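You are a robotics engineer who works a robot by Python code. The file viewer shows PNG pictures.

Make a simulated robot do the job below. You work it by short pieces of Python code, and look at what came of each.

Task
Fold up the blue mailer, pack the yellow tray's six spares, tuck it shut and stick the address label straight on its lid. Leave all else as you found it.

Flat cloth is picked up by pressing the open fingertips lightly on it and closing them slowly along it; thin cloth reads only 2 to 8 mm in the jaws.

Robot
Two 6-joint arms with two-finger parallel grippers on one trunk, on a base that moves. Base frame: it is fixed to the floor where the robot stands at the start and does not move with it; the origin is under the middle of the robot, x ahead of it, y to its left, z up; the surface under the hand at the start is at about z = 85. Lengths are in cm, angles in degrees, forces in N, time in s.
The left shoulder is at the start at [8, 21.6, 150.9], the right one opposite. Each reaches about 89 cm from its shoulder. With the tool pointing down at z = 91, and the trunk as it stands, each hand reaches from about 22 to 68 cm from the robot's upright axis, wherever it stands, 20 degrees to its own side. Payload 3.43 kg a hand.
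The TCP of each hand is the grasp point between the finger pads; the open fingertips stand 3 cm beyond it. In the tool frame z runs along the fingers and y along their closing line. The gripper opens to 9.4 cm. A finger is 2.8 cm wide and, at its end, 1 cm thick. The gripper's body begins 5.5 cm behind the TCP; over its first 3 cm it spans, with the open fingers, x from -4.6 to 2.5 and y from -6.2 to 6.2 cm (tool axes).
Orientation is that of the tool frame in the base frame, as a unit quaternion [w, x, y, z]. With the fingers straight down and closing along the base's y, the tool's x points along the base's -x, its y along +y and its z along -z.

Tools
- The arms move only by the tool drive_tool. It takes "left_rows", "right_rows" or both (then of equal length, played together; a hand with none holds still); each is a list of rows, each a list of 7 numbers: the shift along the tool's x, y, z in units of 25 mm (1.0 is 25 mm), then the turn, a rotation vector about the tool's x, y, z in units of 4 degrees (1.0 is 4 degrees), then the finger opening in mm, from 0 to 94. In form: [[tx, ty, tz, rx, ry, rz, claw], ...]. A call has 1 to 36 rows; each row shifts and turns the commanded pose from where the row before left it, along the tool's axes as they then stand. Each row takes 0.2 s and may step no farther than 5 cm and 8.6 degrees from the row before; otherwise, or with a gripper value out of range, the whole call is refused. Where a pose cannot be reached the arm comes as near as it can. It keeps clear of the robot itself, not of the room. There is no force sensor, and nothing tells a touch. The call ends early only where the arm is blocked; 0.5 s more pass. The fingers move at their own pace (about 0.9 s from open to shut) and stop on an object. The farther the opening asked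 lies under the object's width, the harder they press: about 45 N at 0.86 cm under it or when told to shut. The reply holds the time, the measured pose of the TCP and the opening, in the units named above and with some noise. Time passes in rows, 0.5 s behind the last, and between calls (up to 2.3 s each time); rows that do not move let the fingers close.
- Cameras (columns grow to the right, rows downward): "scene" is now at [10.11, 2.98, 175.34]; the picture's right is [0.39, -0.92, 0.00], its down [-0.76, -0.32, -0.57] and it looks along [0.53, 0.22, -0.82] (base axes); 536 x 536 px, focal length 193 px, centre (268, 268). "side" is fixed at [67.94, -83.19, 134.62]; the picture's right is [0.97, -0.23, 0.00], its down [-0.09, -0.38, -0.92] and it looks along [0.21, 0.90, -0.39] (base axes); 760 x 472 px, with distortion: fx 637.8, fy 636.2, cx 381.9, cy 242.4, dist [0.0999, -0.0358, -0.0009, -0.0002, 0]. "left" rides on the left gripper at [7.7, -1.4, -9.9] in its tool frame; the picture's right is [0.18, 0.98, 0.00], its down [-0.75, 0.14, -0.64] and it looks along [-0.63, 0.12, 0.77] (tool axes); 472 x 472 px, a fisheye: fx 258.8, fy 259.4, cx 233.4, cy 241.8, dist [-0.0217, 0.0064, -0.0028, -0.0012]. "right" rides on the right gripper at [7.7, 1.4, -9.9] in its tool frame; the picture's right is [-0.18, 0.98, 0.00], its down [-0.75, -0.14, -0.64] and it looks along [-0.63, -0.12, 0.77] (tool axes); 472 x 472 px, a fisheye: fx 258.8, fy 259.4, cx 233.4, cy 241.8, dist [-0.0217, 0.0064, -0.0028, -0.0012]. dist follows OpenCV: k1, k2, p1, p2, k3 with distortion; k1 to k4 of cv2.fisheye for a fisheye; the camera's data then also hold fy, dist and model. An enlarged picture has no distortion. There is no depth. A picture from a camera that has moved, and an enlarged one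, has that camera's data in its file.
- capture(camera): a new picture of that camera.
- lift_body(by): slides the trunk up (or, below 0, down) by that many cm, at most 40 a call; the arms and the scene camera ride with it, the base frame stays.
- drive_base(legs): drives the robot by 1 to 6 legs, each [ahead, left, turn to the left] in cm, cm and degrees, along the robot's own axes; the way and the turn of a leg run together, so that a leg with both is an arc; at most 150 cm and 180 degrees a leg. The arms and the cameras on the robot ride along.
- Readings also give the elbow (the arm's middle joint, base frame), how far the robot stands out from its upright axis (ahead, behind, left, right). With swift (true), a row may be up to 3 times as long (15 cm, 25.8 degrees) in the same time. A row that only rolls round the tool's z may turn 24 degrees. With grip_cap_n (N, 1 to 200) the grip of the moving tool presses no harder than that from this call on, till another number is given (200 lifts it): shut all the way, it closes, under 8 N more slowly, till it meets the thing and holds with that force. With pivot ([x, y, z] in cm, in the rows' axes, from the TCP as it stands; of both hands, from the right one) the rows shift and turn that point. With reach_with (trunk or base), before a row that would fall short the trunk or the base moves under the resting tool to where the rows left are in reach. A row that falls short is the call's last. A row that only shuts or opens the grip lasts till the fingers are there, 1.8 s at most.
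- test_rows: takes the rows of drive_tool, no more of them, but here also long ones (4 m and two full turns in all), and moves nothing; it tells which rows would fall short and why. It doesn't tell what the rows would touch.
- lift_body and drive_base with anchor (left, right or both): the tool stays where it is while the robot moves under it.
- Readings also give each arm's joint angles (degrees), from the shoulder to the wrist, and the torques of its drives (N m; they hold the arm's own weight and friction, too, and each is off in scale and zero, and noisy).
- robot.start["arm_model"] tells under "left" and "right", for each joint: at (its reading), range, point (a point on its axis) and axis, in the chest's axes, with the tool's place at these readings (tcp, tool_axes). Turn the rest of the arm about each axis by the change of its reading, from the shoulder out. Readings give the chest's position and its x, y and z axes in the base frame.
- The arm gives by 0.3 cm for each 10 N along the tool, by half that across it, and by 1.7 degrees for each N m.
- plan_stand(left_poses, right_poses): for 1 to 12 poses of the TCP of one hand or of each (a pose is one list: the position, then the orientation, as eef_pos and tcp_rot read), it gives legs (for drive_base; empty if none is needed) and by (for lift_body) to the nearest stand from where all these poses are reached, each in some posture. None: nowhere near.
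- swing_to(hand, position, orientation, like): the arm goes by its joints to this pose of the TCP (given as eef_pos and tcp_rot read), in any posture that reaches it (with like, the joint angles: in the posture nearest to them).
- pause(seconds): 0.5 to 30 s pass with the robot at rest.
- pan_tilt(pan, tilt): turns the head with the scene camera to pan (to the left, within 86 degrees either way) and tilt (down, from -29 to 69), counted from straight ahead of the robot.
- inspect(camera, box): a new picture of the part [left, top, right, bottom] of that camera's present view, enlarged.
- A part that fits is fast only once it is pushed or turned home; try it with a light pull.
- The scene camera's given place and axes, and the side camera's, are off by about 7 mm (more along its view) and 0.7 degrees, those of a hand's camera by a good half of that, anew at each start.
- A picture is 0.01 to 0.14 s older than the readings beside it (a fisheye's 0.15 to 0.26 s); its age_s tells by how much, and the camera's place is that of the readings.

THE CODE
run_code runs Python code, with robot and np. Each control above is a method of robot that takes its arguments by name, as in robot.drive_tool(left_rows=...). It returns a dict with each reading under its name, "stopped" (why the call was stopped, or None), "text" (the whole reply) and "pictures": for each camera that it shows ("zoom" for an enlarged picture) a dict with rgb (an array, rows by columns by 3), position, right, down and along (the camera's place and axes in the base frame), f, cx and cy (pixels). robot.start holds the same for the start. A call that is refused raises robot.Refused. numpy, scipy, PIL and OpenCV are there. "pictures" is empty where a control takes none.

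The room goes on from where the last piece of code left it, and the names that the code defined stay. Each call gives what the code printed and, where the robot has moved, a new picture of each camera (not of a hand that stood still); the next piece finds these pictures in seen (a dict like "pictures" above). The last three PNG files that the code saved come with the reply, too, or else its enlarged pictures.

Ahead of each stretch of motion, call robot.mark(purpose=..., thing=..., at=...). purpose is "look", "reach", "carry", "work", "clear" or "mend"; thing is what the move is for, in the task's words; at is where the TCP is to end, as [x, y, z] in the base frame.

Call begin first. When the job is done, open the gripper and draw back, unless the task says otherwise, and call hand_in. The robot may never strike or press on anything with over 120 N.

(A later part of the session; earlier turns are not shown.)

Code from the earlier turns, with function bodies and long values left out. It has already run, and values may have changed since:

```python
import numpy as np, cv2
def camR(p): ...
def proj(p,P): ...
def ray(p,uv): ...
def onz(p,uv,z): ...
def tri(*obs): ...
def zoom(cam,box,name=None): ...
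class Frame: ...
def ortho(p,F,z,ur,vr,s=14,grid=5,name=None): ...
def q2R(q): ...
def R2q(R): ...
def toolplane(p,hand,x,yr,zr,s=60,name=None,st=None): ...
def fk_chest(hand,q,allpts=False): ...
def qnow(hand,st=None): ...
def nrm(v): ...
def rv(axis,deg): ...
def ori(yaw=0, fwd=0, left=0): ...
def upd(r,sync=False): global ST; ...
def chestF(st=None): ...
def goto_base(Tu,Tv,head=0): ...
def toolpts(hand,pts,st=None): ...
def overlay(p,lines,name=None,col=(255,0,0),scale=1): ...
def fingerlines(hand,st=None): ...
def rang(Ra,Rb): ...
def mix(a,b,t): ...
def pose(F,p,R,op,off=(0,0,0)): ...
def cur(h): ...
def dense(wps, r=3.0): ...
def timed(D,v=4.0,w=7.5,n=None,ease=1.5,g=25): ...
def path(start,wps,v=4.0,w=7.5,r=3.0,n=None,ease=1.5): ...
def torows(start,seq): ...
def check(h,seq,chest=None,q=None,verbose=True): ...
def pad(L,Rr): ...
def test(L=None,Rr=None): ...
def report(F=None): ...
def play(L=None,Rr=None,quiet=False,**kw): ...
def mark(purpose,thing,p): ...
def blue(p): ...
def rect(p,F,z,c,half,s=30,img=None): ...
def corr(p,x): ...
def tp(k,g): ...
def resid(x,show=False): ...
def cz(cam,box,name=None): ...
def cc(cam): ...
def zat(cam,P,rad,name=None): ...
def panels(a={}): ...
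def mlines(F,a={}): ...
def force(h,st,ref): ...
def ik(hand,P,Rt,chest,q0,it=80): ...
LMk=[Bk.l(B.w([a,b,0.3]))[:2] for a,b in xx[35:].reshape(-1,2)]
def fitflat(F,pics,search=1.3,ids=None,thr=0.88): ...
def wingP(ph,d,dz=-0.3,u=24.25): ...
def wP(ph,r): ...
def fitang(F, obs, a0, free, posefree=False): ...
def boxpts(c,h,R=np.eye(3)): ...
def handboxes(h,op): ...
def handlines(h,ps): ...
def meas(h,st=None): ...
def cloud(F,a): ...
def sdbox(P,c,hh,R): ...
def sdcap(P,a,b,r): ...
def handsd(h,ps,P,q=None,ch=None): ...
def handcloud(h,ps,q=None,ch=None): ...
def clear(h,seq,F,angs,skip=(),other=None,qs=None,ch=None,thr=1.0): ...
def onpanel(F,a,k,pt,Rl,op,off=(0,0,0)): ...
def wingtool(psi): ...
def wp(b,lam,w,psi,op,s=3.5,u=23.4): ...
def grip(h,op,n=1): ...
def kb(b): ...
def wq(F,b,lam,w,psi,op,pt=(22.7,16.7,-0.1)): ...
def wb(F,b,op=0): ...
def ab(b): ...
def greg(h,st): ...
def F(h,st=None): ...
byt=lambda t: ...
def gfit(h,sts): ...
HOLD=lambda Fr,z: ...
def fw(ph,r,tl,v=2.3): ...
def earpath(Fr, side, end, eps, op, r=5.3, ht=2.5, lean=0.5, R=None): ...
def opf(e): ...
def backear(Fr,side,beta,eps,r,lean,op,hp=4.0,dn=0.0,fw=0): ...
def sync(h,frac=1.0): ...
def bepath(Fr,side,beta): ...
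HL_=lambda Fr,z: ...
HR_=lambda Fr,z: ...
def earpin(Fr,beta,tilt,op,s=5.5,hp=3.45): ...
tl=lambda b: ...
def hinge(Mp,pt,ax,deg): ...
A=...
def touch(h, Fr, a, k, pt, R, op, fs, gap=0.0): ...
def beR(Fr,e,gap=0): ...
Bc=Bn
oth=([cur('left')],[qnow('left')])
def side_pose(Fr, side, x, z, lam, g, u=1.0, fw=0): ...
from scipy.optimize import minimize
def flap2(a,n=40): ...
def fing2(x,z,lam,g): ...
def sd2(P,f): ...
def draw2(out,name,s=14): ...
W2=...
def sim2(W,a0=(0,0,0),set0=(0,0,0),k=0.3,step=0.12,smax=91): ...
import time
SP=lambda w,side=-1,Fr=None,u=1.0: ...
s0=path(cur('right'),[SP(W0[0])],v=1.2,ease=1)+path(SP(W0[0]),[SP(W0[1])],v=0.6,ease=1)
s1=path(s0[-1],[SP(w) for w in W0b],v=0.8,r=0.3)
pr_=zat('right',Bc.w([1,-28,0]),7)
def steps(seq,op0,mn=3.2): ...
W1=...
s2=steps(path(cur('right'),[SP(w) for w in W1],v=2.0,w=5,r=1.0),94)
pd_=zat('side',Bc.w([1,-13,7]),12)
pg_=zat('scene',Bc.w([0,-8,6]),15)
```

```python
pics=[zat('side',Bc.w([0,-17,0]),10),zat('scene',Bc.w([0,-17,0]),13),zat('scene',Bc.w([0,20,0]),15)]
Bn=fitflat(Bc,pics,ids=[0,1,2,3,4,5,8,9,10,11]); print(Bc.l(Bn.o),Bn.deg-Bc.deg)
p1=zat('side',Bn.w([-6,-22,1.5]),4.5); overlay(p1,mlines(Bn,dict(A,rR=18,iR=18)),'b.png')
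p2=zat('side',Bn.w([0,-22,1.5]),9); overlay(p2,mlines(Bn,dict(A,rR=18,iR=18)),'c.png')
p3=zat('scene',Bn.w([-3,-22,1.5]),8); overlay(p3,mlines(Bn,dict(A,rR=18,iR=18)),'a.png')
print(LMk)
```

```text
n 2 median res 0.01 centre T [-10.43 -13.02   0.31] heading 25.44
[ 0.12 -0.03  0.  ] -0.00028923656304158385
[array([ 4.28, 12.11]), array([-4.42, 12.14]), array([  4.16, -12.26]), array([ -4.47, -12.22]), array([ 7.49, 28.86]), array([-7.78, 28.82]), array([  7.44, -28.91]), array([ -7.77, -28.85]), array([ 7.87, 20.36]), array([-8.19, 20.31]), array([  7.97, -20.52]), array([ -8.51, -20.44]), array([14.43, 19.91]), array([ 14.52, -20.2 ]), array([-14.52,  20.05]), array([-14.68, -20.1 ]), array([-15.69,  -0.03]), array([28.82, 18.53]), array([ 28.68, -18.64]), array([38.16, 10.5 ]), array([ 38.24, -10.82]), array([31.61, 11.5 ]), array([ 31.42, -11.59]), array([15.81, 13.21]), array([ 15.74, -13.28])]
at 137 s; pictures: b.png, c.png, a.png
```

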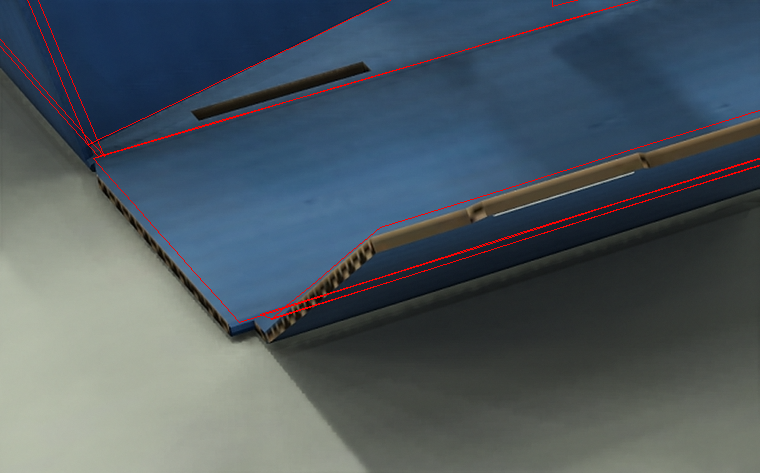

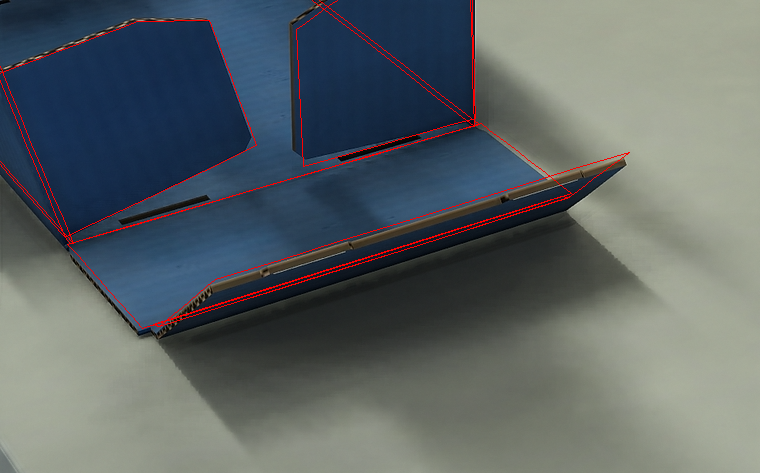

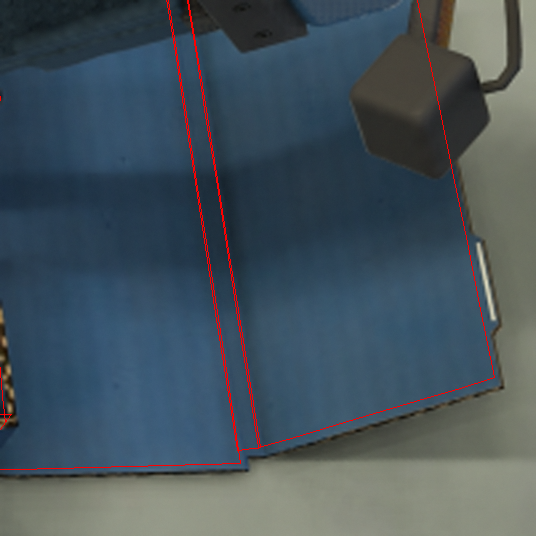

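```python
A.update(sR=0,rR=0,iR=36)
WU=[(29.0,2.6,60,6.1),(24.3,2.0,60,6.1)]
arc=lambda rho,t:(12.68+rho*np.cos(np.radians(t)),-0.15+rho*np.sin(np.radians(t)))
WV=[arc(r_,t_)+(60,6.1) for r_,t_ in ((11.6,20),(11.45,35),(11.35,50),(11.3,65),(11.3,80),(11.3,92),(11.2,103))]
print(np.round(WV,1))
WV+=[WV[-1][:3]+(4.5,)]
out=sim2(WU+WV+W2,a0=(0,0,36),set0=(0,0,36),step=0.2); draw2(out,'a.png',s=12)
```

```text
[[23.6  3.8 60.   6.1]
 [22.1  6.4 60.   6.1]
 [20.   8.5 60.   6.1]
 [17.5 10.1 60.   6.1]
 [14.6 11.  60.   6.1]
 [12.3 11.1 60.   6.1]
 [10.2 10.8 60.   6.1]]
[24.3  2.  60.   6.1] angles [ 0.  0. 36.] abs 37 set [ 0.  0. 36.] edge [27.3  4.4] pen -0.01
[23.58  3.82 60.    6.1 ] angles [ 8.  3. 39.] abs 50 set [ 0.  0. 36.] edge [26.1  6.9] pen -0.04
[22.06  6.42 60.    6.1 ] angles [21.  7. 41.] abs 69 set [ 0.  0. 36.] edge [23.4 10.1] pen -0.06
[19.98  8.54 60.    6.1 ] angles [35.  8. 42.] abs 86 set [ 9.  0. 36.] edge [20.2 12.4] pen -0.08
[17.46 10.09 60.    6.1 ] angles [44. 15. 49.] abs 108 set [15.  0. 36.] edge [16.3 13.1] pen -0.04
[14.64 10.98 60.    6.1 ] angles [52. 22. 55.] abs 129 set [19.  0. 36.] edge [12.9 12.6] pen -0.04
[12.29 11.14 60.    6.1 ] angles [64. 23. 56.] abs 143 set [27.  1. 36.] edge [10.1 12.2] pen -0.07
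[10.16 10.76 60.    6.1 ] angles [69. 30. 59.] abs 158 set [31.  5. 36.] edge [ 8.4 10.7] pen -0.09
[10.16 10.76 60.    4.5 ] angles [69. 31. 59.] abs 158 set [31.  6. 36.] edge [ 8.4 10.7] pen -0.09
[11.9  9.6 55.   4.6] angles [78. 30. 55.] abs 163 set [35.  6. 36.] edge [ 6.9 10.4] pen -0.12
[13.  8. 47.  5.] angles [66. 63. 64.] abs 193 set [35. 26. 36.] edge [8.1 6. ] pen -0.11
[12.95  5.8  42.    5.5 ] angles [52. 81. 72.] abs 205 set [35. 37. 36.] edge [10.2  3.5] pen -0.09
[12.9  5.6 20.   5.5] angles [41. 75. 70.] abs 186 set [35. 37. 36.] edge [10.9  4.9] pen -0.05
[12.9  5.2  0.   5.5] angles [33. 74. 71.] abs 178 set [35. 37. 36.] edge [11.6  5.1] pen -0.02
[12.9  3.6  0.   4.2] angles [25. 80. 79.] abs 184 set [35. 37. 36.] edge [12.1  3.4] pen -0.03
[12.9  2.2  0.   2.6] angles [26. 89. 83.] abs 198 set [35. 42. 38.] edge [12.3  1.6] pen -0.03
[12.9  1.2  0.   1.1] angles [25. 93. 87.] abs 206 set [35. 45. 41.] edge [12.7  0.5] pen -0.06
at 137 s; pictures: a.png
```

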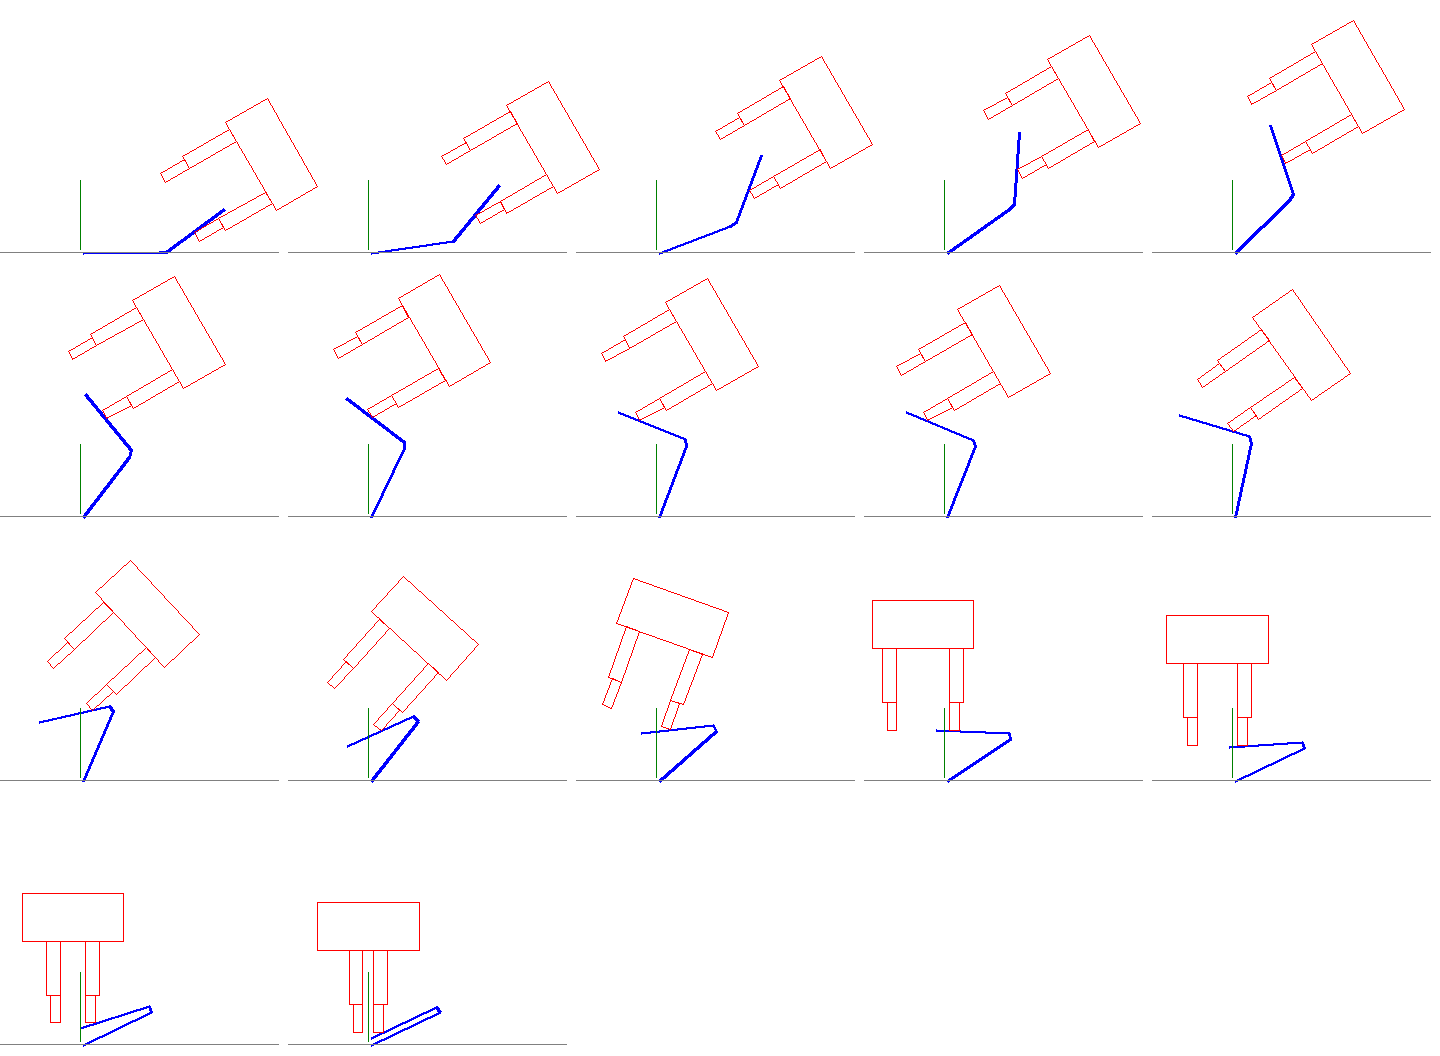

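```python
WU=[(29.3,1.8,55,0.3),(24.9,0.9,55,0.3)]
WV=[(22.6,1.9,58,0.3),(20.5,3.1,60,0.3),(18.6,4.2,60,1.0),(16.4,5.0,60,2.6),(14.5,5.5,57,4.2),(12.95,5.7,50,5.5)]
W2=[(12.9,5.6,25,5.5),(12.9,5.2,0,5.5),(12.9,3.6,0,4.2),(12.9,2.2,0,2.6),(12.9,1.2,0,1.1)]
out=sim2(WU+WV+W2,a0=(0,0,36),set0=(0,0,36),step=0.15); draw2(out,'a.png',s=12)
```

```text
[24.9  0.9 55.   0.3] angles [ 2.  1. 37.] abs 39 set [ 0.  0. 36.] edge [27.1  4.9] pen 0.00
[22.6  1.9 58.   0.3] angles [14.  3. 38.] abs 55 set [ 0.  0. 36.] edge [25.4  8.1] pen -0.07
[20.5  3.1 60.   0.3] angles [13. 44. 61.] abs 118 set [ 0. 14. 36.] edge [17.2  8.9] pen -0.02
[18.6  4.2 60.   1. ] angles [ 0. 56. 69.] abs 125 set [ 0. 22. 36.] edge [16.6  6.6] pen -0.03
[16.4  5.  60.   2.6] angles [14. 70. 71.] abs 155 set [ 0. 30. 36.] edge [13.6  5.6] pen -0.08
[14.5  5.5 57.   4.2] angles [14. 71. 73.] abs 158 set [ 0. 31. 36.] edge [13.4  5.3] pen -0.11
[12.95  5.7  50.    5.5 ] angles [16. 72. 74.] abs 162 set [ 0. 32. 36.] edge [13.1  5. ] pen -0.06
[12.9  5.6 25.   5.5] angles [ 0. 41. 45.] abs 86 set [ 0. 32. 36.] edge [21.7  7.8] pen 5.09
[12.9  5.2  0.   5.5] angles [ 0. 32. 36.] abs 68 set [ 0. 32. 36.] edge [24.1  7.2] pen 5.20
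[12.9  3.6  0.   4.2] angles [ 0. 32. 36.] abs 68 set [ 0. 32. 36.] edge [24.1  7.2] pen 3.60
[12.9  2.2  0.   2.6] angles [ 0. 32. 36.] abs 68 set [ 0. 32. 36.] edge [24.1  7.2] pen 2.20
[12.9  1.2  0.   1.1] angles [ 0. 32. 36.] abs 68 set [ 0. 32. 36.] edge [24.1  7.2] pen 1.20
at 137 s; pictures: a.png
```

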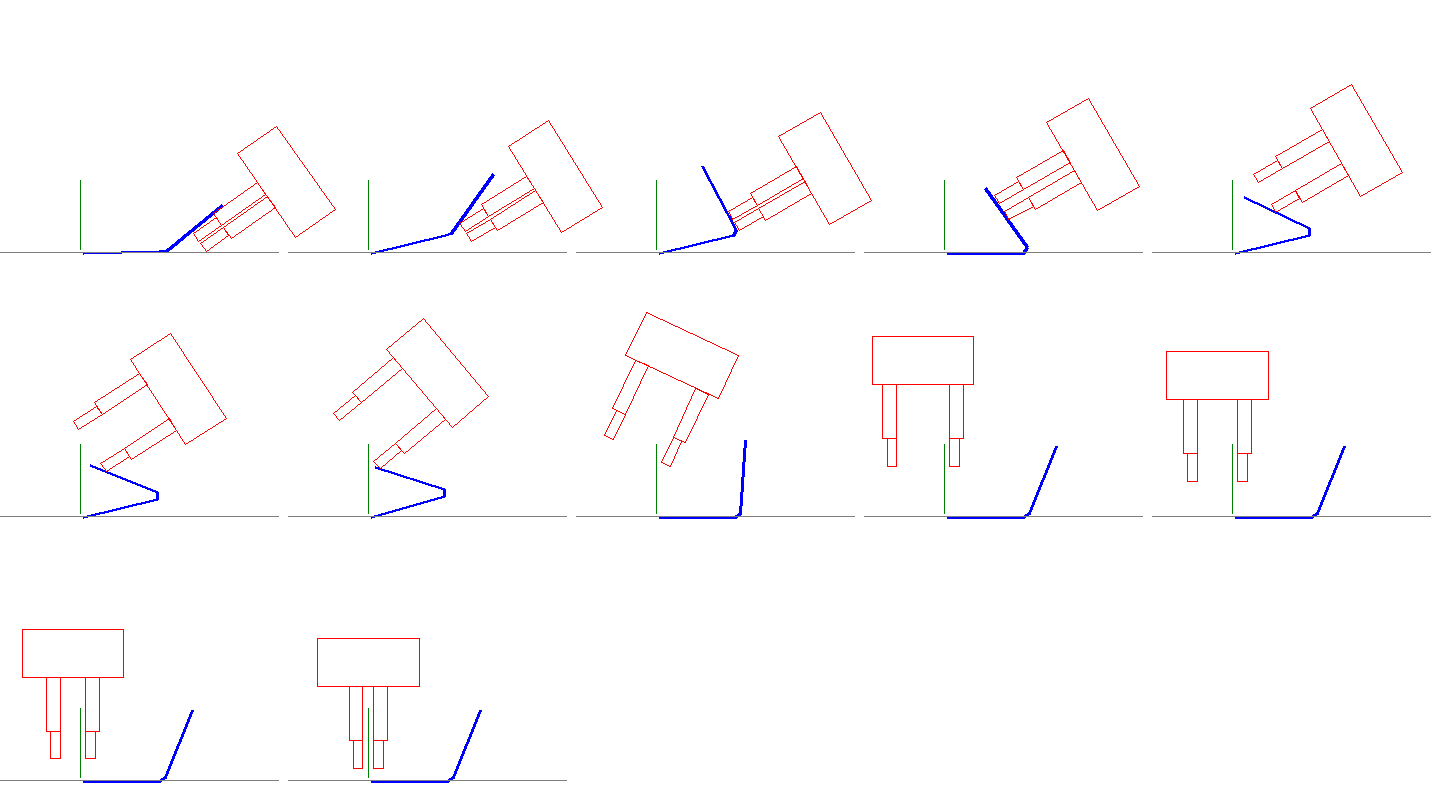

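```python
def contacts2(a,f):
    o,inn,back,B=f; V=flap2(a,2)[1]; g=B[2][0]-0.5; out={}
    for j,(ca,cb) in enumerate([(-1,0),(0,0),(g,0),(g+1,0),(-1.44,2.9),(g+1.44,2.9)]):
        c=o+inn*ca+back*cb
        for s in range(3):
            d=V[s+1]-V[s]; L=np.hypot(*d); d=d/L; t=(c-V[s])@d; n=(c-V[s])@np.array([d[1],-d[0]])
            out[('c',j,s)]=((0.15-n) if (0<=t<=L and n>-0.25) else -1.0,np.array([t,0]))
    for v in (1,2,3):
        P=V[v][None]; out[('v',v)]=(-sd2(P,f)[0],np.array([(V[v]-o)@inn-(g if (V[v]-o)@inn>g/2 else 0),(V[v]-o)@back]))
    return out
def sim3(W,a0,set0,mu=0.5,k=0.3,mf=1.5,step=0.08,smax=91,K=80,verbose=True):
    a=np.array(a0,float); st=np.array(set0,float); out=[]; W=np.array(W,float); lo=np.array([0,-30,-30]); hi=np.array([smax,130,130]); dl=np.array([1.2,2.5,2.5])
    C0=contacts2(a,fing2(*W[0])); N={}; Fm=0
    for w0,w1 in zip(W[:-1],W[1:]):
        n=int(max(np.linalg.norm((w1-w0)[:2]),abs(w1-w0)[2]*0.12,abs(w1-w0)[3])/step)+1
        for t in np.linspace(0,1,n+1)[1:]:
            f=fing2(*(w0+(w1-w0)*t)); ap=a.copy()
            def E(a):
                C=contacts2(a,f); e=(0.5*k*np.sum((a-st)**2)+mf*np.sum(np.sqrt((a-ap)**2+0.01)))*np.pi/180
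                for kk,(p,tt) in C.items():
                    if p>0: e+=0.5*K*p*p
                    if kk in N: e+=mu*N[kk]*np.sqrt(np.sum((tt-C0[kk][1])**2)+1e-4)
                return e
            a=minimize(E,a,bounds=list(zip(np.maximum(lo,a-dl),np.minimum(hi,a+dl))),method='L-BFGS-B',options={'maxiter':15}).x
            C0=contacts2(a,f); N={kk:0.5*K*p+0.5*N.get(kk,0) for kk,(p,tt) in C0.items() if p>0}; Fm=max([Fm]+list(N.values()))
            st=np.maximum(st,0.62*(a-21.5))
        out.append((w1,a.copy(),st.copy()))
        if verbose: print(w1.round(1),'angles',a.round(0),'abs %.0f'%a.sum(),{kk:(round(v,1),round(float(C0[kk][1][0]),1)) for kk,v in N.items()})
    print('Fmax %.1f'%Fm); return out
def up2low(x,z,lam,g):  # upper finger's pad edge -> lower finger's pad edge
    l=np.radians(lam); return (x+g*np.cos(l),z-g*np.sin(l),lam,g)
WU=[(29.3,1.8,55,0.3),(24.9,0.9,55,0.3)]
WV=[up2low(*arc(r_,t_),l_,g_) for r_,t_,l_,g_ in ((11.6,16,58,1.5),(11.1,30,60,3.8),(10.7,45,60,5.6),(10.5,60,60,5.6),(10.4,75,60,5.6),(10.4,90,58,5.6))]+[(12.95,5.6,50,5.6)]
W2=[(12.9,5.5,25,5.6),(12.9,5.2,0,5.6),(12.9,3.6,0,4.2),(12.9,2.2,0,2.6),(12.9,1.2,0,1.1)]
t0=time.time(); out=sim3(WU+WV+W2,(0,0,36),(0,0,36),mu=0.6,step=0.12); draw2(out,'a.png',s=12); print(time.time()-t0)
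```

```text
[24.9  0.9 55.   0.3] angles [ 2.  1. 37.] abs 39 {('c', 5, 2): (np.float64(0.2), 6.3)}
[24.6  1.8 58.   1.5] angles [11.  2. 38.] abs 51 {('c', 3, 2): (np.float64(0.5), 3.2)}
[24.2  2.1 60.   3.8] angles [16.  4. 39.] abs 59 {('v', 3): (np.float64(0.3), 1.6)}
[23.   2.6 60.   5.6] angles [24.  9. 44.] abs 78 {('c', 5, 2): (np.float64(0.5), 6.8)}
[20.7  4.1 60.   5.6] angles [32. 10. 45.] abs 87 {('v', 3): (np.float64(0.8), 1.6)}
[18.2  5.  60.   5.6] angles [44.  6. 42.] abs 93 {('c', 1, 0): (np.float64(1.2), 7.6), ('v', 3): (np.float64(0.0), 1.6)}
[15.6  5.5 58.   5.6] angles [63.  3. 39.] abs 105 {('c', 1, 0): (np.float64(2.0), 6.4)}
[13.   5.6 50.   5.6] angles [81.  2. 38.] abs 121 {('c', 0, 0): (np.float64(3.8), 5.1)}
[12.9  5.5 25.   5.6] angles [82.  6. 40.] abs 128 {('v', 3): (np.float64(1.6), 1.6)}
[12.9  5.2  0.   5.6] angles [91. 14. 46.] abs 151 {('v', 3): (np.float64(2.1), 1.6)}
[12.9  3.6  0.   4.2] angles [89. 13. 50.] abs 152 {('v', 1): (np.float64(1.7), 0.1), ('v', 3): (np.float64(1.2), 2.8)}
[12.9  2.2  0.   2.6] angles [89. 12. 48.] abs 149 {('v', 1): (np.float64(1.2), 0.1), ('v', 3): (np.float64(0.3), 4.1)}
[12.9  1.2  0.   1.1] angles [89.  7. 43.] abs 140 {('v', 1): (np.float64(1.6), 0.1), ('v', 3): (np.float64(0.1), 4.9)}
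Fmax 22.8
23.31584072113037
at 137 s; pictures: a.png
```

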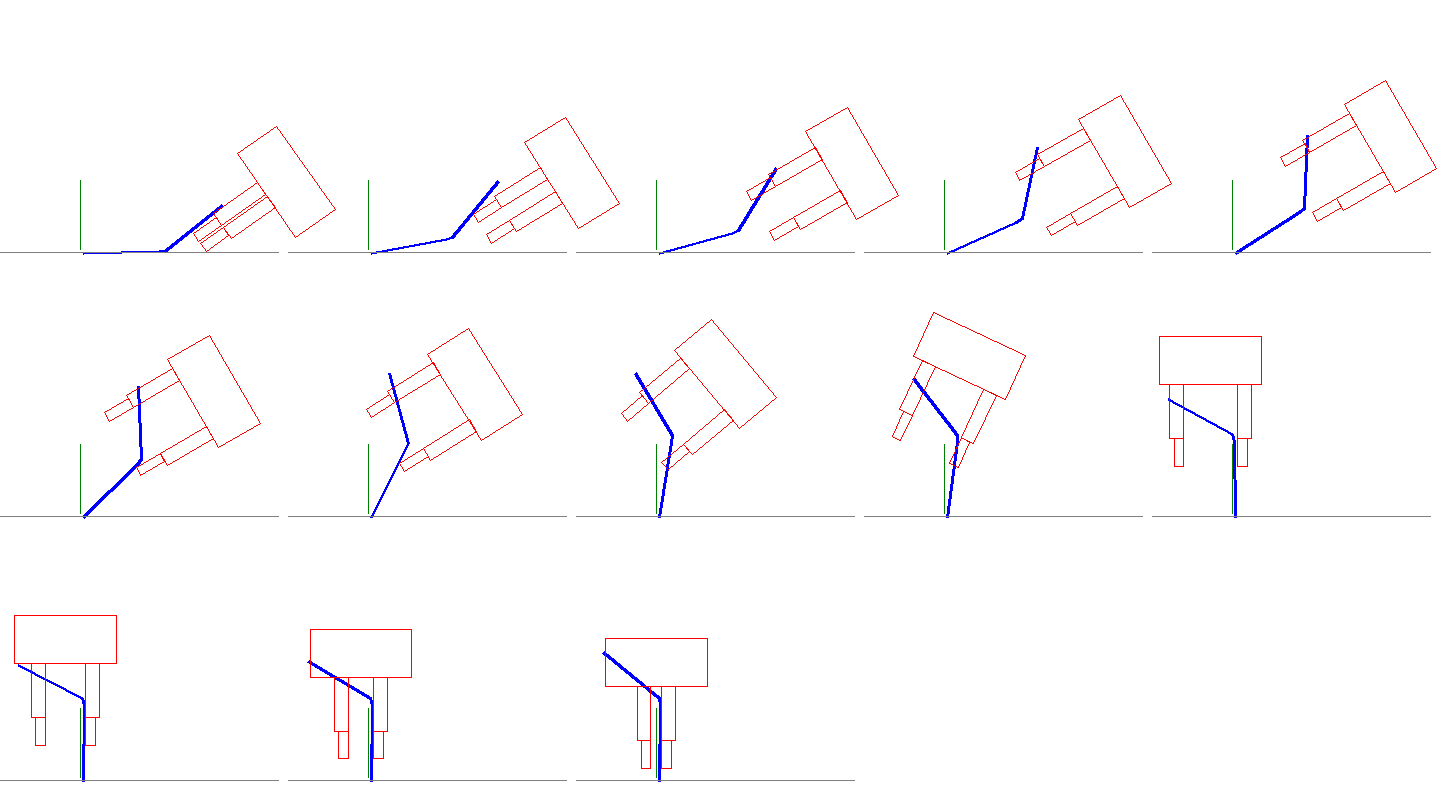

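```python
import math
def contacts2(a,f):
    (ox,oz),(ix,iz),(bx,bz),B=f; g=B[2][0]-0.5; out={}
    t0=math.radians(a[0]); t1=t0+math.radians(a[1]); t2=t1+math.radians(a[2]); D=[(math.cos(t),math.sin(t)) for t in (t0,t1,t2)]; L=(7.92,0.7,7.55)
    V=[(12.68,-0.15)]
    for d,l in zip(D,L): V.append((V[-1][0]+d[0]*l,V[-1][1]+d[1]*l))
    for j,(ca,cb) in enumerate([(-1,0),(0,0),(g,0),(g+1,0),(-1.44,2.9),(g+1.44,2.9)]):
        cx=ox+ix*ca+bx*cb; cz_=oz+iz*ca+bz*cb; best=None; acc=0
        for s in range(3):
            px,pz=cx-V[s][0],cz_-V[s][1]; t=px*D[s][0]+pz*D[s][1]; n=px*D[s][1]-pz*D[s][0]; tc=min(max(t,0),L[s]); ds=math.hypot(t-tc,n)
            if best is None or ds<best[0]: best=(ds,(1 if (n>0 or (s==2 and t>L[2])) else -1),acc+tc)
            acc+=L[s]
        p=0.15-best[0]*best[1]; out[('c',j)]=(p if p<1.2 else -1,best[2])
    for v in (1,2,3):
        px,pz=V[v][0]-ox,V[v][1]-oz; aa=px*ix+pz*iz; bb=px*bx+pz*bz; m=9
        for ca,cb,ha,hb in B:
            q0,q1=abs(aa-ca)-ha,abs(bb-cb)-hb; m=min(m,math.hypot(max(q0,0),max(q1,0))+min(max(q0,q1),0))
        out[('v',v)]=(0.15-m,bb+aa-(g if aa>g/2 else 0))
    return out
def sim3(W,a0,set0,mu=0.5,k=0.3,mf=1.5,step=0.08,smax=91,K=50,verbose=True):
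    a=np.array(a0,float); st=np.array(set0,float); out=[]; W=np.array(W,float)
    C0=contacts2(a,fing2(*W[0])); N={}; Fm=0; r=math.pi/180
    for w0,w1 in zip(W[:-1],W[1:]):
        n=int(max(np.linalg.norm((w1-w0)[:2]),abs(w1-w0)[2]*0.12,abs(w1-w0)[3])/step)+1
        for t in np.linspace(0,1,n+1)[1:]:
            f=fing2(*(w0+(w1-w0)*t)); f=(tuple(f[0]),tuple(f[1]),tuple(f[2]),f[3]); ap=a.copy()
            def E(x):
                e=sum(0.5*k*(x[i]-st[i])**2+mf*math.sqrt((x[i]-ap[i])**2+0.003) for i in range(3))*r+5*min(x[0],0)**2+5*max(x[0]-smax,0)**2
                for kk,(p,tt) in contacts2(x,f).items():
                    if p>0: e+=0.5*K*p*p
                    if kk in N: e+=mu*N[kk]*math.sqrt((tt-C0[kk][1])**2+1e-4)
                return e
            a=minimize(E,a,method='Nelder-Mead',options={'initial_simplex':np.vstack([a,a+0.5*np.eye(3)]),'xatol':0.02,'fatol':1e-4,'maxfev':250}).x
            C0=contacts2(a,f); N={kk:0.5*K*p+0.5*N.get(kk,0) for kk,(p,tt) in C0.items() if p>0}; Fm=max([Fm]+list(N.values()))
            st=np.maximum(st,0.62*(a-21.5))
        out.append((w1,a.copy(),st.copy()))
        if verbose: print(w1.round(1),'angles',a.round(0),'abs %.0f'%a.sum(),{kk:(round(float(v),1),round(float(C0[kk][1]),1)) for kk,v in N.items()})
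    print('Fmax %.1f'%Fm); return out
t0=time.time(); out=sim3(WU+WV+W2,(0,0,36),(0,0,36),mu=0.6); draw2(out,'a.png',s=12); print(time.time()-t0)
out2=sim3(WU+WV+W2,(0,0,36),(0,0,36),mu=1.1)
out3=sim3(WU+WV+W2,(0,0,36),(0,0,36),mu=0.1)
```

```text
[24.9  0.9 55.   0.3] angles [ 2.  1. 37.] abs 39 {('c', 5): (0.2, 14.9)}
[24.6  1.8 58.   1.5] angles [11.  2. 38.] abs 50 {('c', 3): (0.5, 11.8)}
[24.2  2.1 60.   3.8] angles [23.  6. 41.] abs 70 {('c', 3): (0.7, 11.8)}
[23.   2.6 60.   5.6] angles [36.  9. 43.] abs 89 {('c', 3): (0.8, 11.9)}
[20.7  4.1 60.   5.6] angles [49. 11. 45.] abs 105 {('c', 3): (0.9, 12.1)}
[18.2  5.  60.   5.6] angles [61. 13. 47.] abs 121 {('c', 2): (0.8, 11.4), ('c', 3): (0.3, 12.4)}
[15.6  5.5 58.   5.6] angles [75. 15. 48.] abs 138 {('c', 2): (1.3, 11.6)}
[13.   5.6 50.   5.6] angles [90. 17. 50.] abs 157 {('c', 2): (1.4, 12.0)}
[12.9  5.5 25.   5.6] angles [91. 37. 59.] abs 188 {('c', 2): (1.9, 12.9)}
[12.9  5.2  0.   5.6] angles [89. 56. 67.] abs 212 {('c', 2): (1.9, 14.3), ('v', 1): (0.5, 2.7)}
[12.9  3.6  0.   4.2] angles [89. 70. 74.] abs 233 {('c', 1): (0.1, 3.8), ('c', 2): (2.3, 14.2), ('v', 1): (4.0, 4.2)}
[12.9  2.2  0.   2.6] angles [89. 86. 78.] abs 253 {('c', 2): (2.4, 14.5), ('v', 1): (4.1, 5.6)}
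[12.9  1.2  0.   1.1] angles [89. 94. 85.] abs 268 {('c', 2): (2.3, 15.2), ('v', 1): (4.8, 6.6)}
Fmax 4.8
2.9832801818847656
[24.9  0.9 55.   0.3] angles [ 1.  1. 37.] abs 39 {('c', 5): (0.2, 14.9)}
[24.6  1.8 58.   1.5] angles [11.  2. 38.] abs 51 {('c', 3): (0.5, 11.9)}
[24.2  2.1 60.   3.8] angles [23.  6. 41.] abs 71 {('c', 3): (0.6, 11.8)}
[23.   2.6 60.   5.6] angles [36.  9. 44.] abs 89 {('c', 3): (0.7, 11.9)}
[20.7  4.1 60.   5.6] angles [49. 11. 45.] abs 105 {('c', 3): (0.8, 12.0)}
[18.2  5.  60.   5.6] angles [62. 12. 46.] abs 120 {('c', 2): (0.4, 11.3), ('c', 3): (0.5, 12.3)}
[15.6  5.5 58.   5.6] angles [76. 14. 47.] abs 137 {('c', 2): (1.0, 11.4)}
[13.   5.6 50.   5.6] angles [91. 17. 48.] abs 156 {('c', 2): (1.4, 11.9)}
[12.9  5.5 25.   5.6] angles [91. 38. 58.] abs 187 {('c', 2): (1.8, 12.9)}
[12.9  5.2  0.   5.6] angles [91. 57. 65.] abs 213 {('c', 2): (2.1, 14.1)}
[12.9  3.6  0.   4.2] angles [89. 72. 72.] abs 232 {('c', 1): (1.2, 3.8), ('c', 2): (2.1, 14.3), ('v', 1): (6.1, 4.2)}
[12.9  2.2  0.   2.6] angles [86. 87. 76.] abs 250 {('c', 1): (3.9, 2.4), ('c', 2): (2.2, 14.7), ('v', 1): (20.6, 5.3)}
[12.9  1.2  0.   1.1] angles [82. 97. 81.] abs 260 {('c', 1): (5.6, 1.4), ('c', 2): (2.1, 15.2), ('v', 1): (38.7, 5.6), ('v', 2): (12.7, 6.4)}
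Fmax 41.5
[24.9  0.9 55.   0.3] angles [ 2.  1. 37.] abs 39 {('c', 5): (0.1, 14.9)}
[24.6  1.8 58.   1.5] angles [11.  2. 37.] abs 50 {('c', 3): (0.5, 11.8)}
[24.2  2.1 60.   3.8] angles [23.  6. 41.] abs 70 {('c', 3): (0.9, 11.8)}
[23.   2.6 60.   5.6] angles [36.  9. 43.] abs 89 {('c', 3): (1.1, 11.9)}
[20.7  4.1 60.   5.6] angles [48. 13. 47.] abs 107 {('c', 3): (1.2, 12.2)}
[18.2  5.  60.   5.6] angles [58. 17. 50.] abs 125 {('c', 2): (1.6, 11.8)}
[15.6  5.5 58.   5.6] angles [68. 21. 55.] abs 144 {('c', 2): (1.8, 12.5)}
[13.   5.6 50.   5.6] angles [88. 19. 52.] abs 159 {('c', 1): (1.8, 5.8), ('c', 2): (0.9, 12.3)}
[12.9  5.5 25.   5.6] angles [89. 37. 61.] abs 187 {('c', 1): (0.9, 5.7), ('c', 2): (1.9, 13.2)}
[12.9  5.2  0.   5.6] angles [89. 55. 69.] abs 212 {('c', 2): (1.9, 14.4), ('v', 1): (1.0, 2.7)}
[12.9  3.6  0.   4.2] angles [89. 69. 75.] abs 233 {('c', 2): (2.3, 14.2), ('v', 1): (2.1, 4.3)}
[12.9  2.2  0.   2.6] angles [89. 84. 80.] abs 253 {('c', 2): (2.5, 14.6), ('v', 1): (2.4, 5.7)}
[12.9  1.2  0.   1.1] angles [89. 91. 88.] abs 268 {('c', 2): (2.4, 15.2), ('v', 1): (2.4, 6.7)}
Fmax 2.5
at 137 s; pictures: a.png
```

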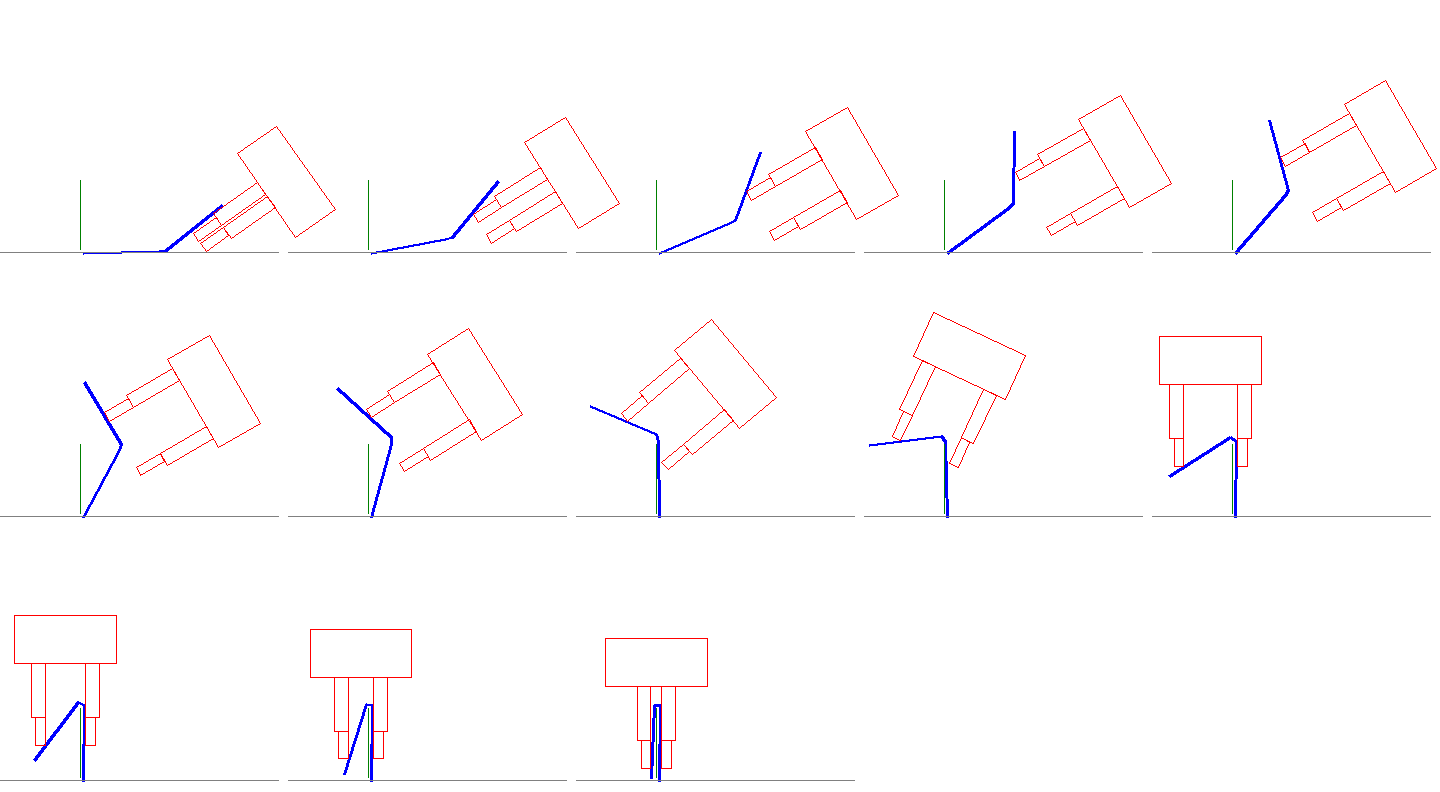

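```python
SP=lambda w,side=-1,Fr=None,u=0.3: side_pose(Fr or Bc,side,*w,u=u)
sa=path(cur('right'),[SP((23,11,58,0.3)),SP((30.3,7.0,55,0.3)),SP((30.3,2.3,55,0.3)),SP(WU[1])],v=3.0,r=2.0)
sb=steps(path(sa[-1],[SP(w) for w in WV],v=1.3,w=5,r=0.5),3)
print([round(s[2]) for s in sb])
qs=check('right',sa+sb); test(None,sa+sb)
r_=clear('right',sa,Bc,A,other=oth,qs=qs,thr=1.5)
r_=clear('right',sb,Bc,A,skip=('sR','rR','iR'),other=oth,qs=qs[len(sa):],thr=1.5)
```

```text
[7, 18, 35, 47, 56, 56, 56, 56, 56, 56, 56, 56, 56, 56, 56]
right rows 28 ik err 7.04 margin 0 jump 23 lowest(elbow/wrist/cam) 7.9 q end [ 12.  18.  62.  48. -93. -16.]
right hand would fall short: row 8, 9, 10, 11 (row 8: the arm is stretched; short by 0.6 cm and 0.0 degrees; another posture of the arm reaches the last pose; with reach_with the robot looks for a place from which the rows are in reach)
right clearance {'bench': (0.4, 12), 'other hand': (15.4, 0), ('iR', 'tip+'): (-0.2, 12), ('iR', 'fin+'): (-0.6, 12), ('iR', 'tip-'): (1.2, 12), ('iR', 'fin-'): (1.2, 12)}
right clearance {'bench': (0.6, 0), 'other hand': (15.8, 14), ('ebR', 'tip-'): (-0.6, 14), ('efR', 'tip-'): (0.6, 14)}
at 137 s; pictures: scene, side
```

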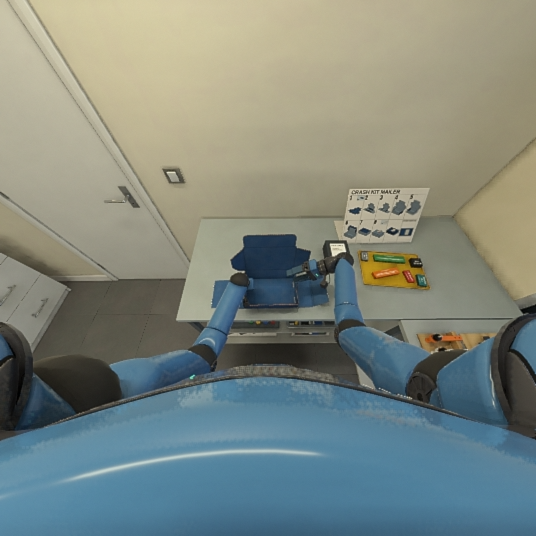

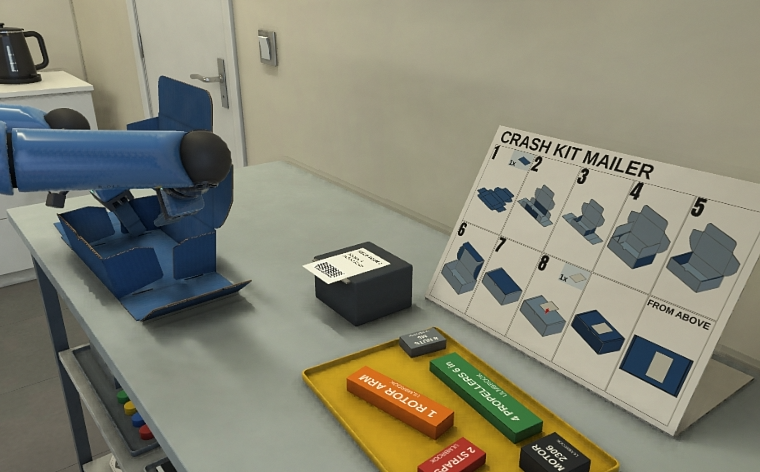

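```python
def side_pose(Fr,side,x,z,lam,g,fw=0,u=-0.6):
    return pose(Fr,[u,side*x,z],ori(0,fw,-side*lam),g*10,(1.4,side*g/2,3))
SP=lambda w,fw=0,side=-1,Fr=None,u=-1.0: side_pose(Fr or Bc,side,*w,fw=fw,u=u)
for fw in (20,28):
    sa=path(cur('right'),[SP((23,11,58,0.3),fw*0.7),SP((30.3,7.0,55,0.3),fw),SP((30.3,2.3,55,0.3),fw),SP(WU[1],fw)],v=3.0,r=2.0)
    sb=steps(path(sa[-1],[SP(w,fw*k) for w,k in zip(WV,(1,1,.95,.85,.75,.65,.55))],v=1.3,w=5,r=0.5),3)
    qs=check('right',sa+sb); test(None,sa+sb)
    r_=clear('right',sa,Bc,A,other=oth,qs=qs,thr=1.5)
    r_=clear('right',sb,Bc,A,skip=('sR','rR','iR'),other=oth,qs=qs[len(sa):],thr=1.5)
    print(np.round(qs[8:13]))
```

```text
right rows 28 ik err 0.01 margin 12 jump 15 lowest(elbow/wrist/cam) 5.9 q end [ 13.  10.  73.  51. -85. -15.]
every row is in reach
right clearance {'bench': (0.4, 12), 'other hand': (15.4, 0), ('iR', 'tip+'): (-0.2, 12), ('iR', 'fin+'): (-0.6, 12), ('iR', 'tip-'): (1.2, 12), ('iR', 'fin-'): (1.2, 12)}
right clearance {'bench': (0.6, 0), 'other hand': (15.8, 14), ('ebR', 'tip-'): (-0.3, 14), ('efR', 'tip-'): (0.6, 14)}
[[ 38.  24.  46.  54. -91. -39.]
 [ 38.  29.  31.  55. -85. -47.]
 [ 36.  30.  25.  56. -81. -50.]
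 [ 34.  26.  30.  57. -80. -47.]
 [ 33.  25.  32.  57. -80. -46.]]
right rows 28 ik err 0.01 margin 17 jump 11 lowest(elbow/wrist/cam) 4.9 q end [ 13.   7.  76.  52. -81. -14.]
every row is in reach
right clearance {'bench': (0.4, 12), 'other hand': (15.4, 0), ('iR', 'tip+'): (-0.2, 12), ('iR', 'fin+'): (-0.6, 12), ('iR', 'tip-'): (1.2, 12), ('iR', 'fin-'): (1.2, 12)}
right clearance {'bench': (0.6, 0), 'other hand': (15.8, 14), ('iR', 'rail'): (1.5, 6), ('ebR', 'tip-'): (-0.2, 14), ('efR', 'tip-'): (0.6, 14)}
[[ 40.  18.  54.  59. -87. -38.]
 [ 40.  21.  43.  59. -83. -44.]
 [ 38.  21.  39.  61. -80. -47.]
 [ 35.  18.  42.  62. -78. -45.]
 [ 34.  18.  43.  62. -77. -45.]]
at 137 s; pictures: scene, side
```

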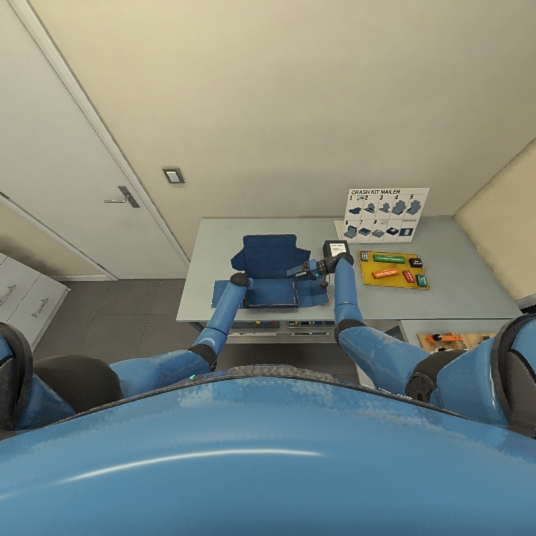

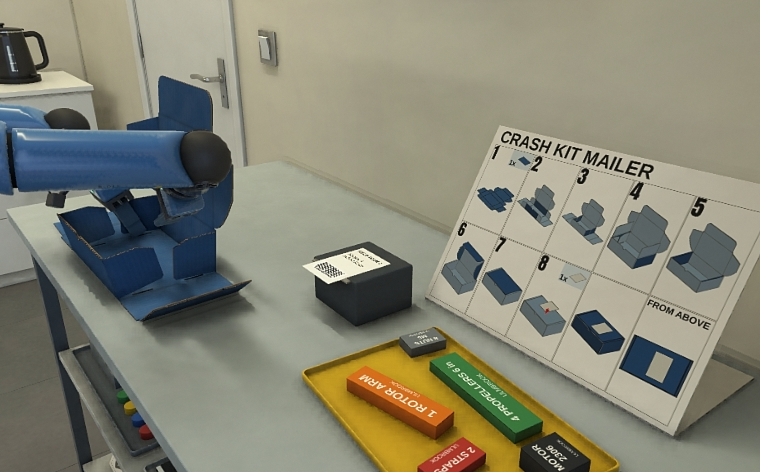

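```python
fw=26
sa=path(cur('right'),[SP((23,11,58,0.3),fw*0.7),SP((30.3,7.0,55,0.3),fw),SP((30.3,2.4,55,0.3),fw),SP((25.0,1.0,55,0.3),fw)],v=2.6,r=2.0)
mark('mend','blue mailer: right side wall',sa[-1])
play(None,sa)
print(F('left'),F('right'))
pd_=zat('side',Bc.w([-1,-22,3]),10); overlay(pd_,mlines(Bc,A)+fingerlines('right'),'b.png')
```

```text
left at [-8.16 -0.46  3.56] meas-cmd [ 0.18 -0.02  1.05] rot err 0.4 open 0.64 tq [-0.41, 3.79, -0.2, -0.19, 1.33, -0.19, -0.18]
right at [-11.14 -40.6    3.07] meas-cmd [ 0.01  0.03 -0.26] rot err 0.6 open 0.24 tq [1.77, 14.72, -0.86, 4.25, 0.84, -0.87, 0.15]
t 141.1 chest z 150.83
[-2.49  3.51 17.12] [ 0.93  0.19 -0.99]
at 141 s; pictures: scene, right, side, b.png
```

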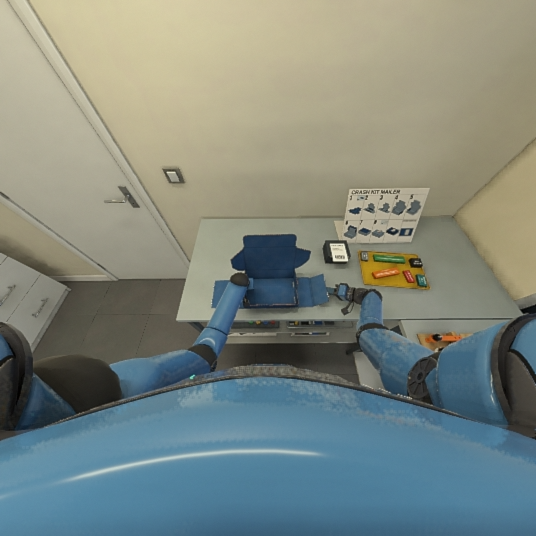

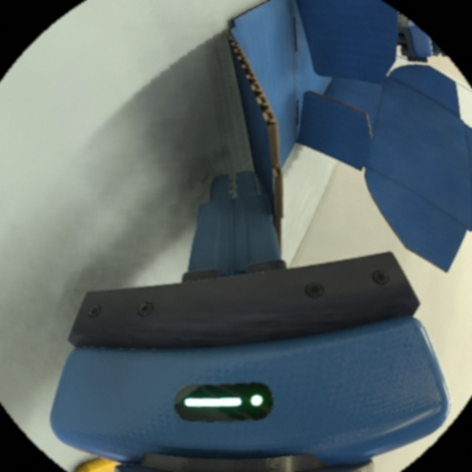

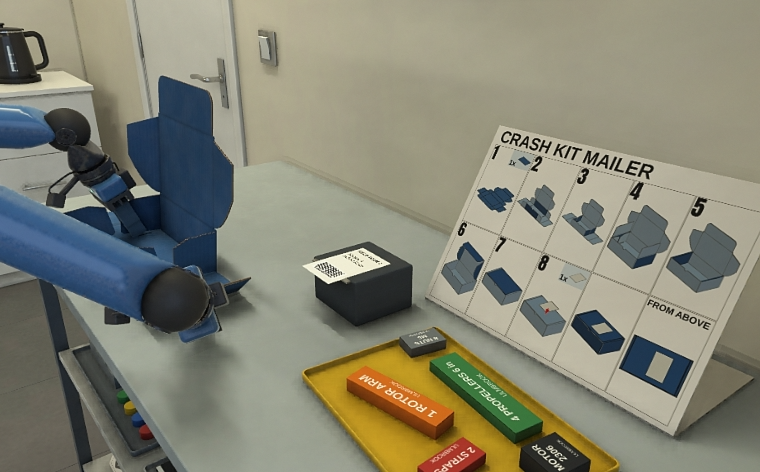

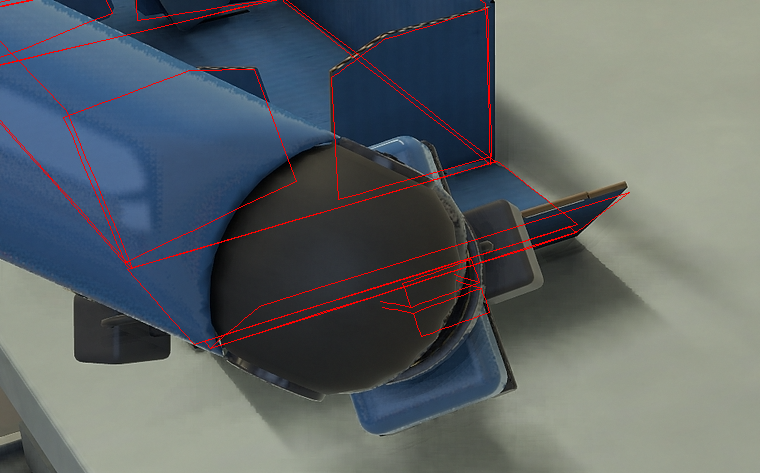

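```python
WV[-1]=(13.1,5.6,50,5.6)
sb=steps(path(cur('right'),[SP(w,fw*k) for w,k in zip(WV,(1,1,.95,.85,.75,.65,.55))],v=1.25,w=5,r=0.5),3)
mark('work','blue mailer: right side wall',sb[-1])
play(None,sb)
print(F('left'),F('right'))
A2=dict(A,sR=90,rR=17,iR=50,ebR=90)
pd_=zat('side',Bc.w([-1,-13,6]),10); overlay(pd_,mlines(Bc,A2),'b.png')
pg_=zat('scene',Bc.w([0,-10,6]),13); overlay(pg_,mlines(Bc,A2),'a.png')
pr_=cc('right'); overlay(pr_,mlines(Bc,A2),'c.png',scale=2)
```

```text
left at [-8.16 -0.47  3.56] meas-cmd [ 0.19 -0.03  1.05] rot err 0.4 open 0.64 tq [-0.8, 3.08, 0.0, -0.05, 1.27, -0.2, -0.08]
right at [-10.81 -27.09  10.04] meas-cmd [-0.11 -0.3  -0.1 ] rot err 0.9 open 5.52 tq [1.08, 11.66, -0.7, 5.09, 0.93, -0.48, 0.1]
t 144.5 chest z 150.83
[-1.38  3.67 16.34] [ 0.01 -1.51  1.18]
at 145 s; pictures: scene, right, side, b.png, a.png, c.png
```

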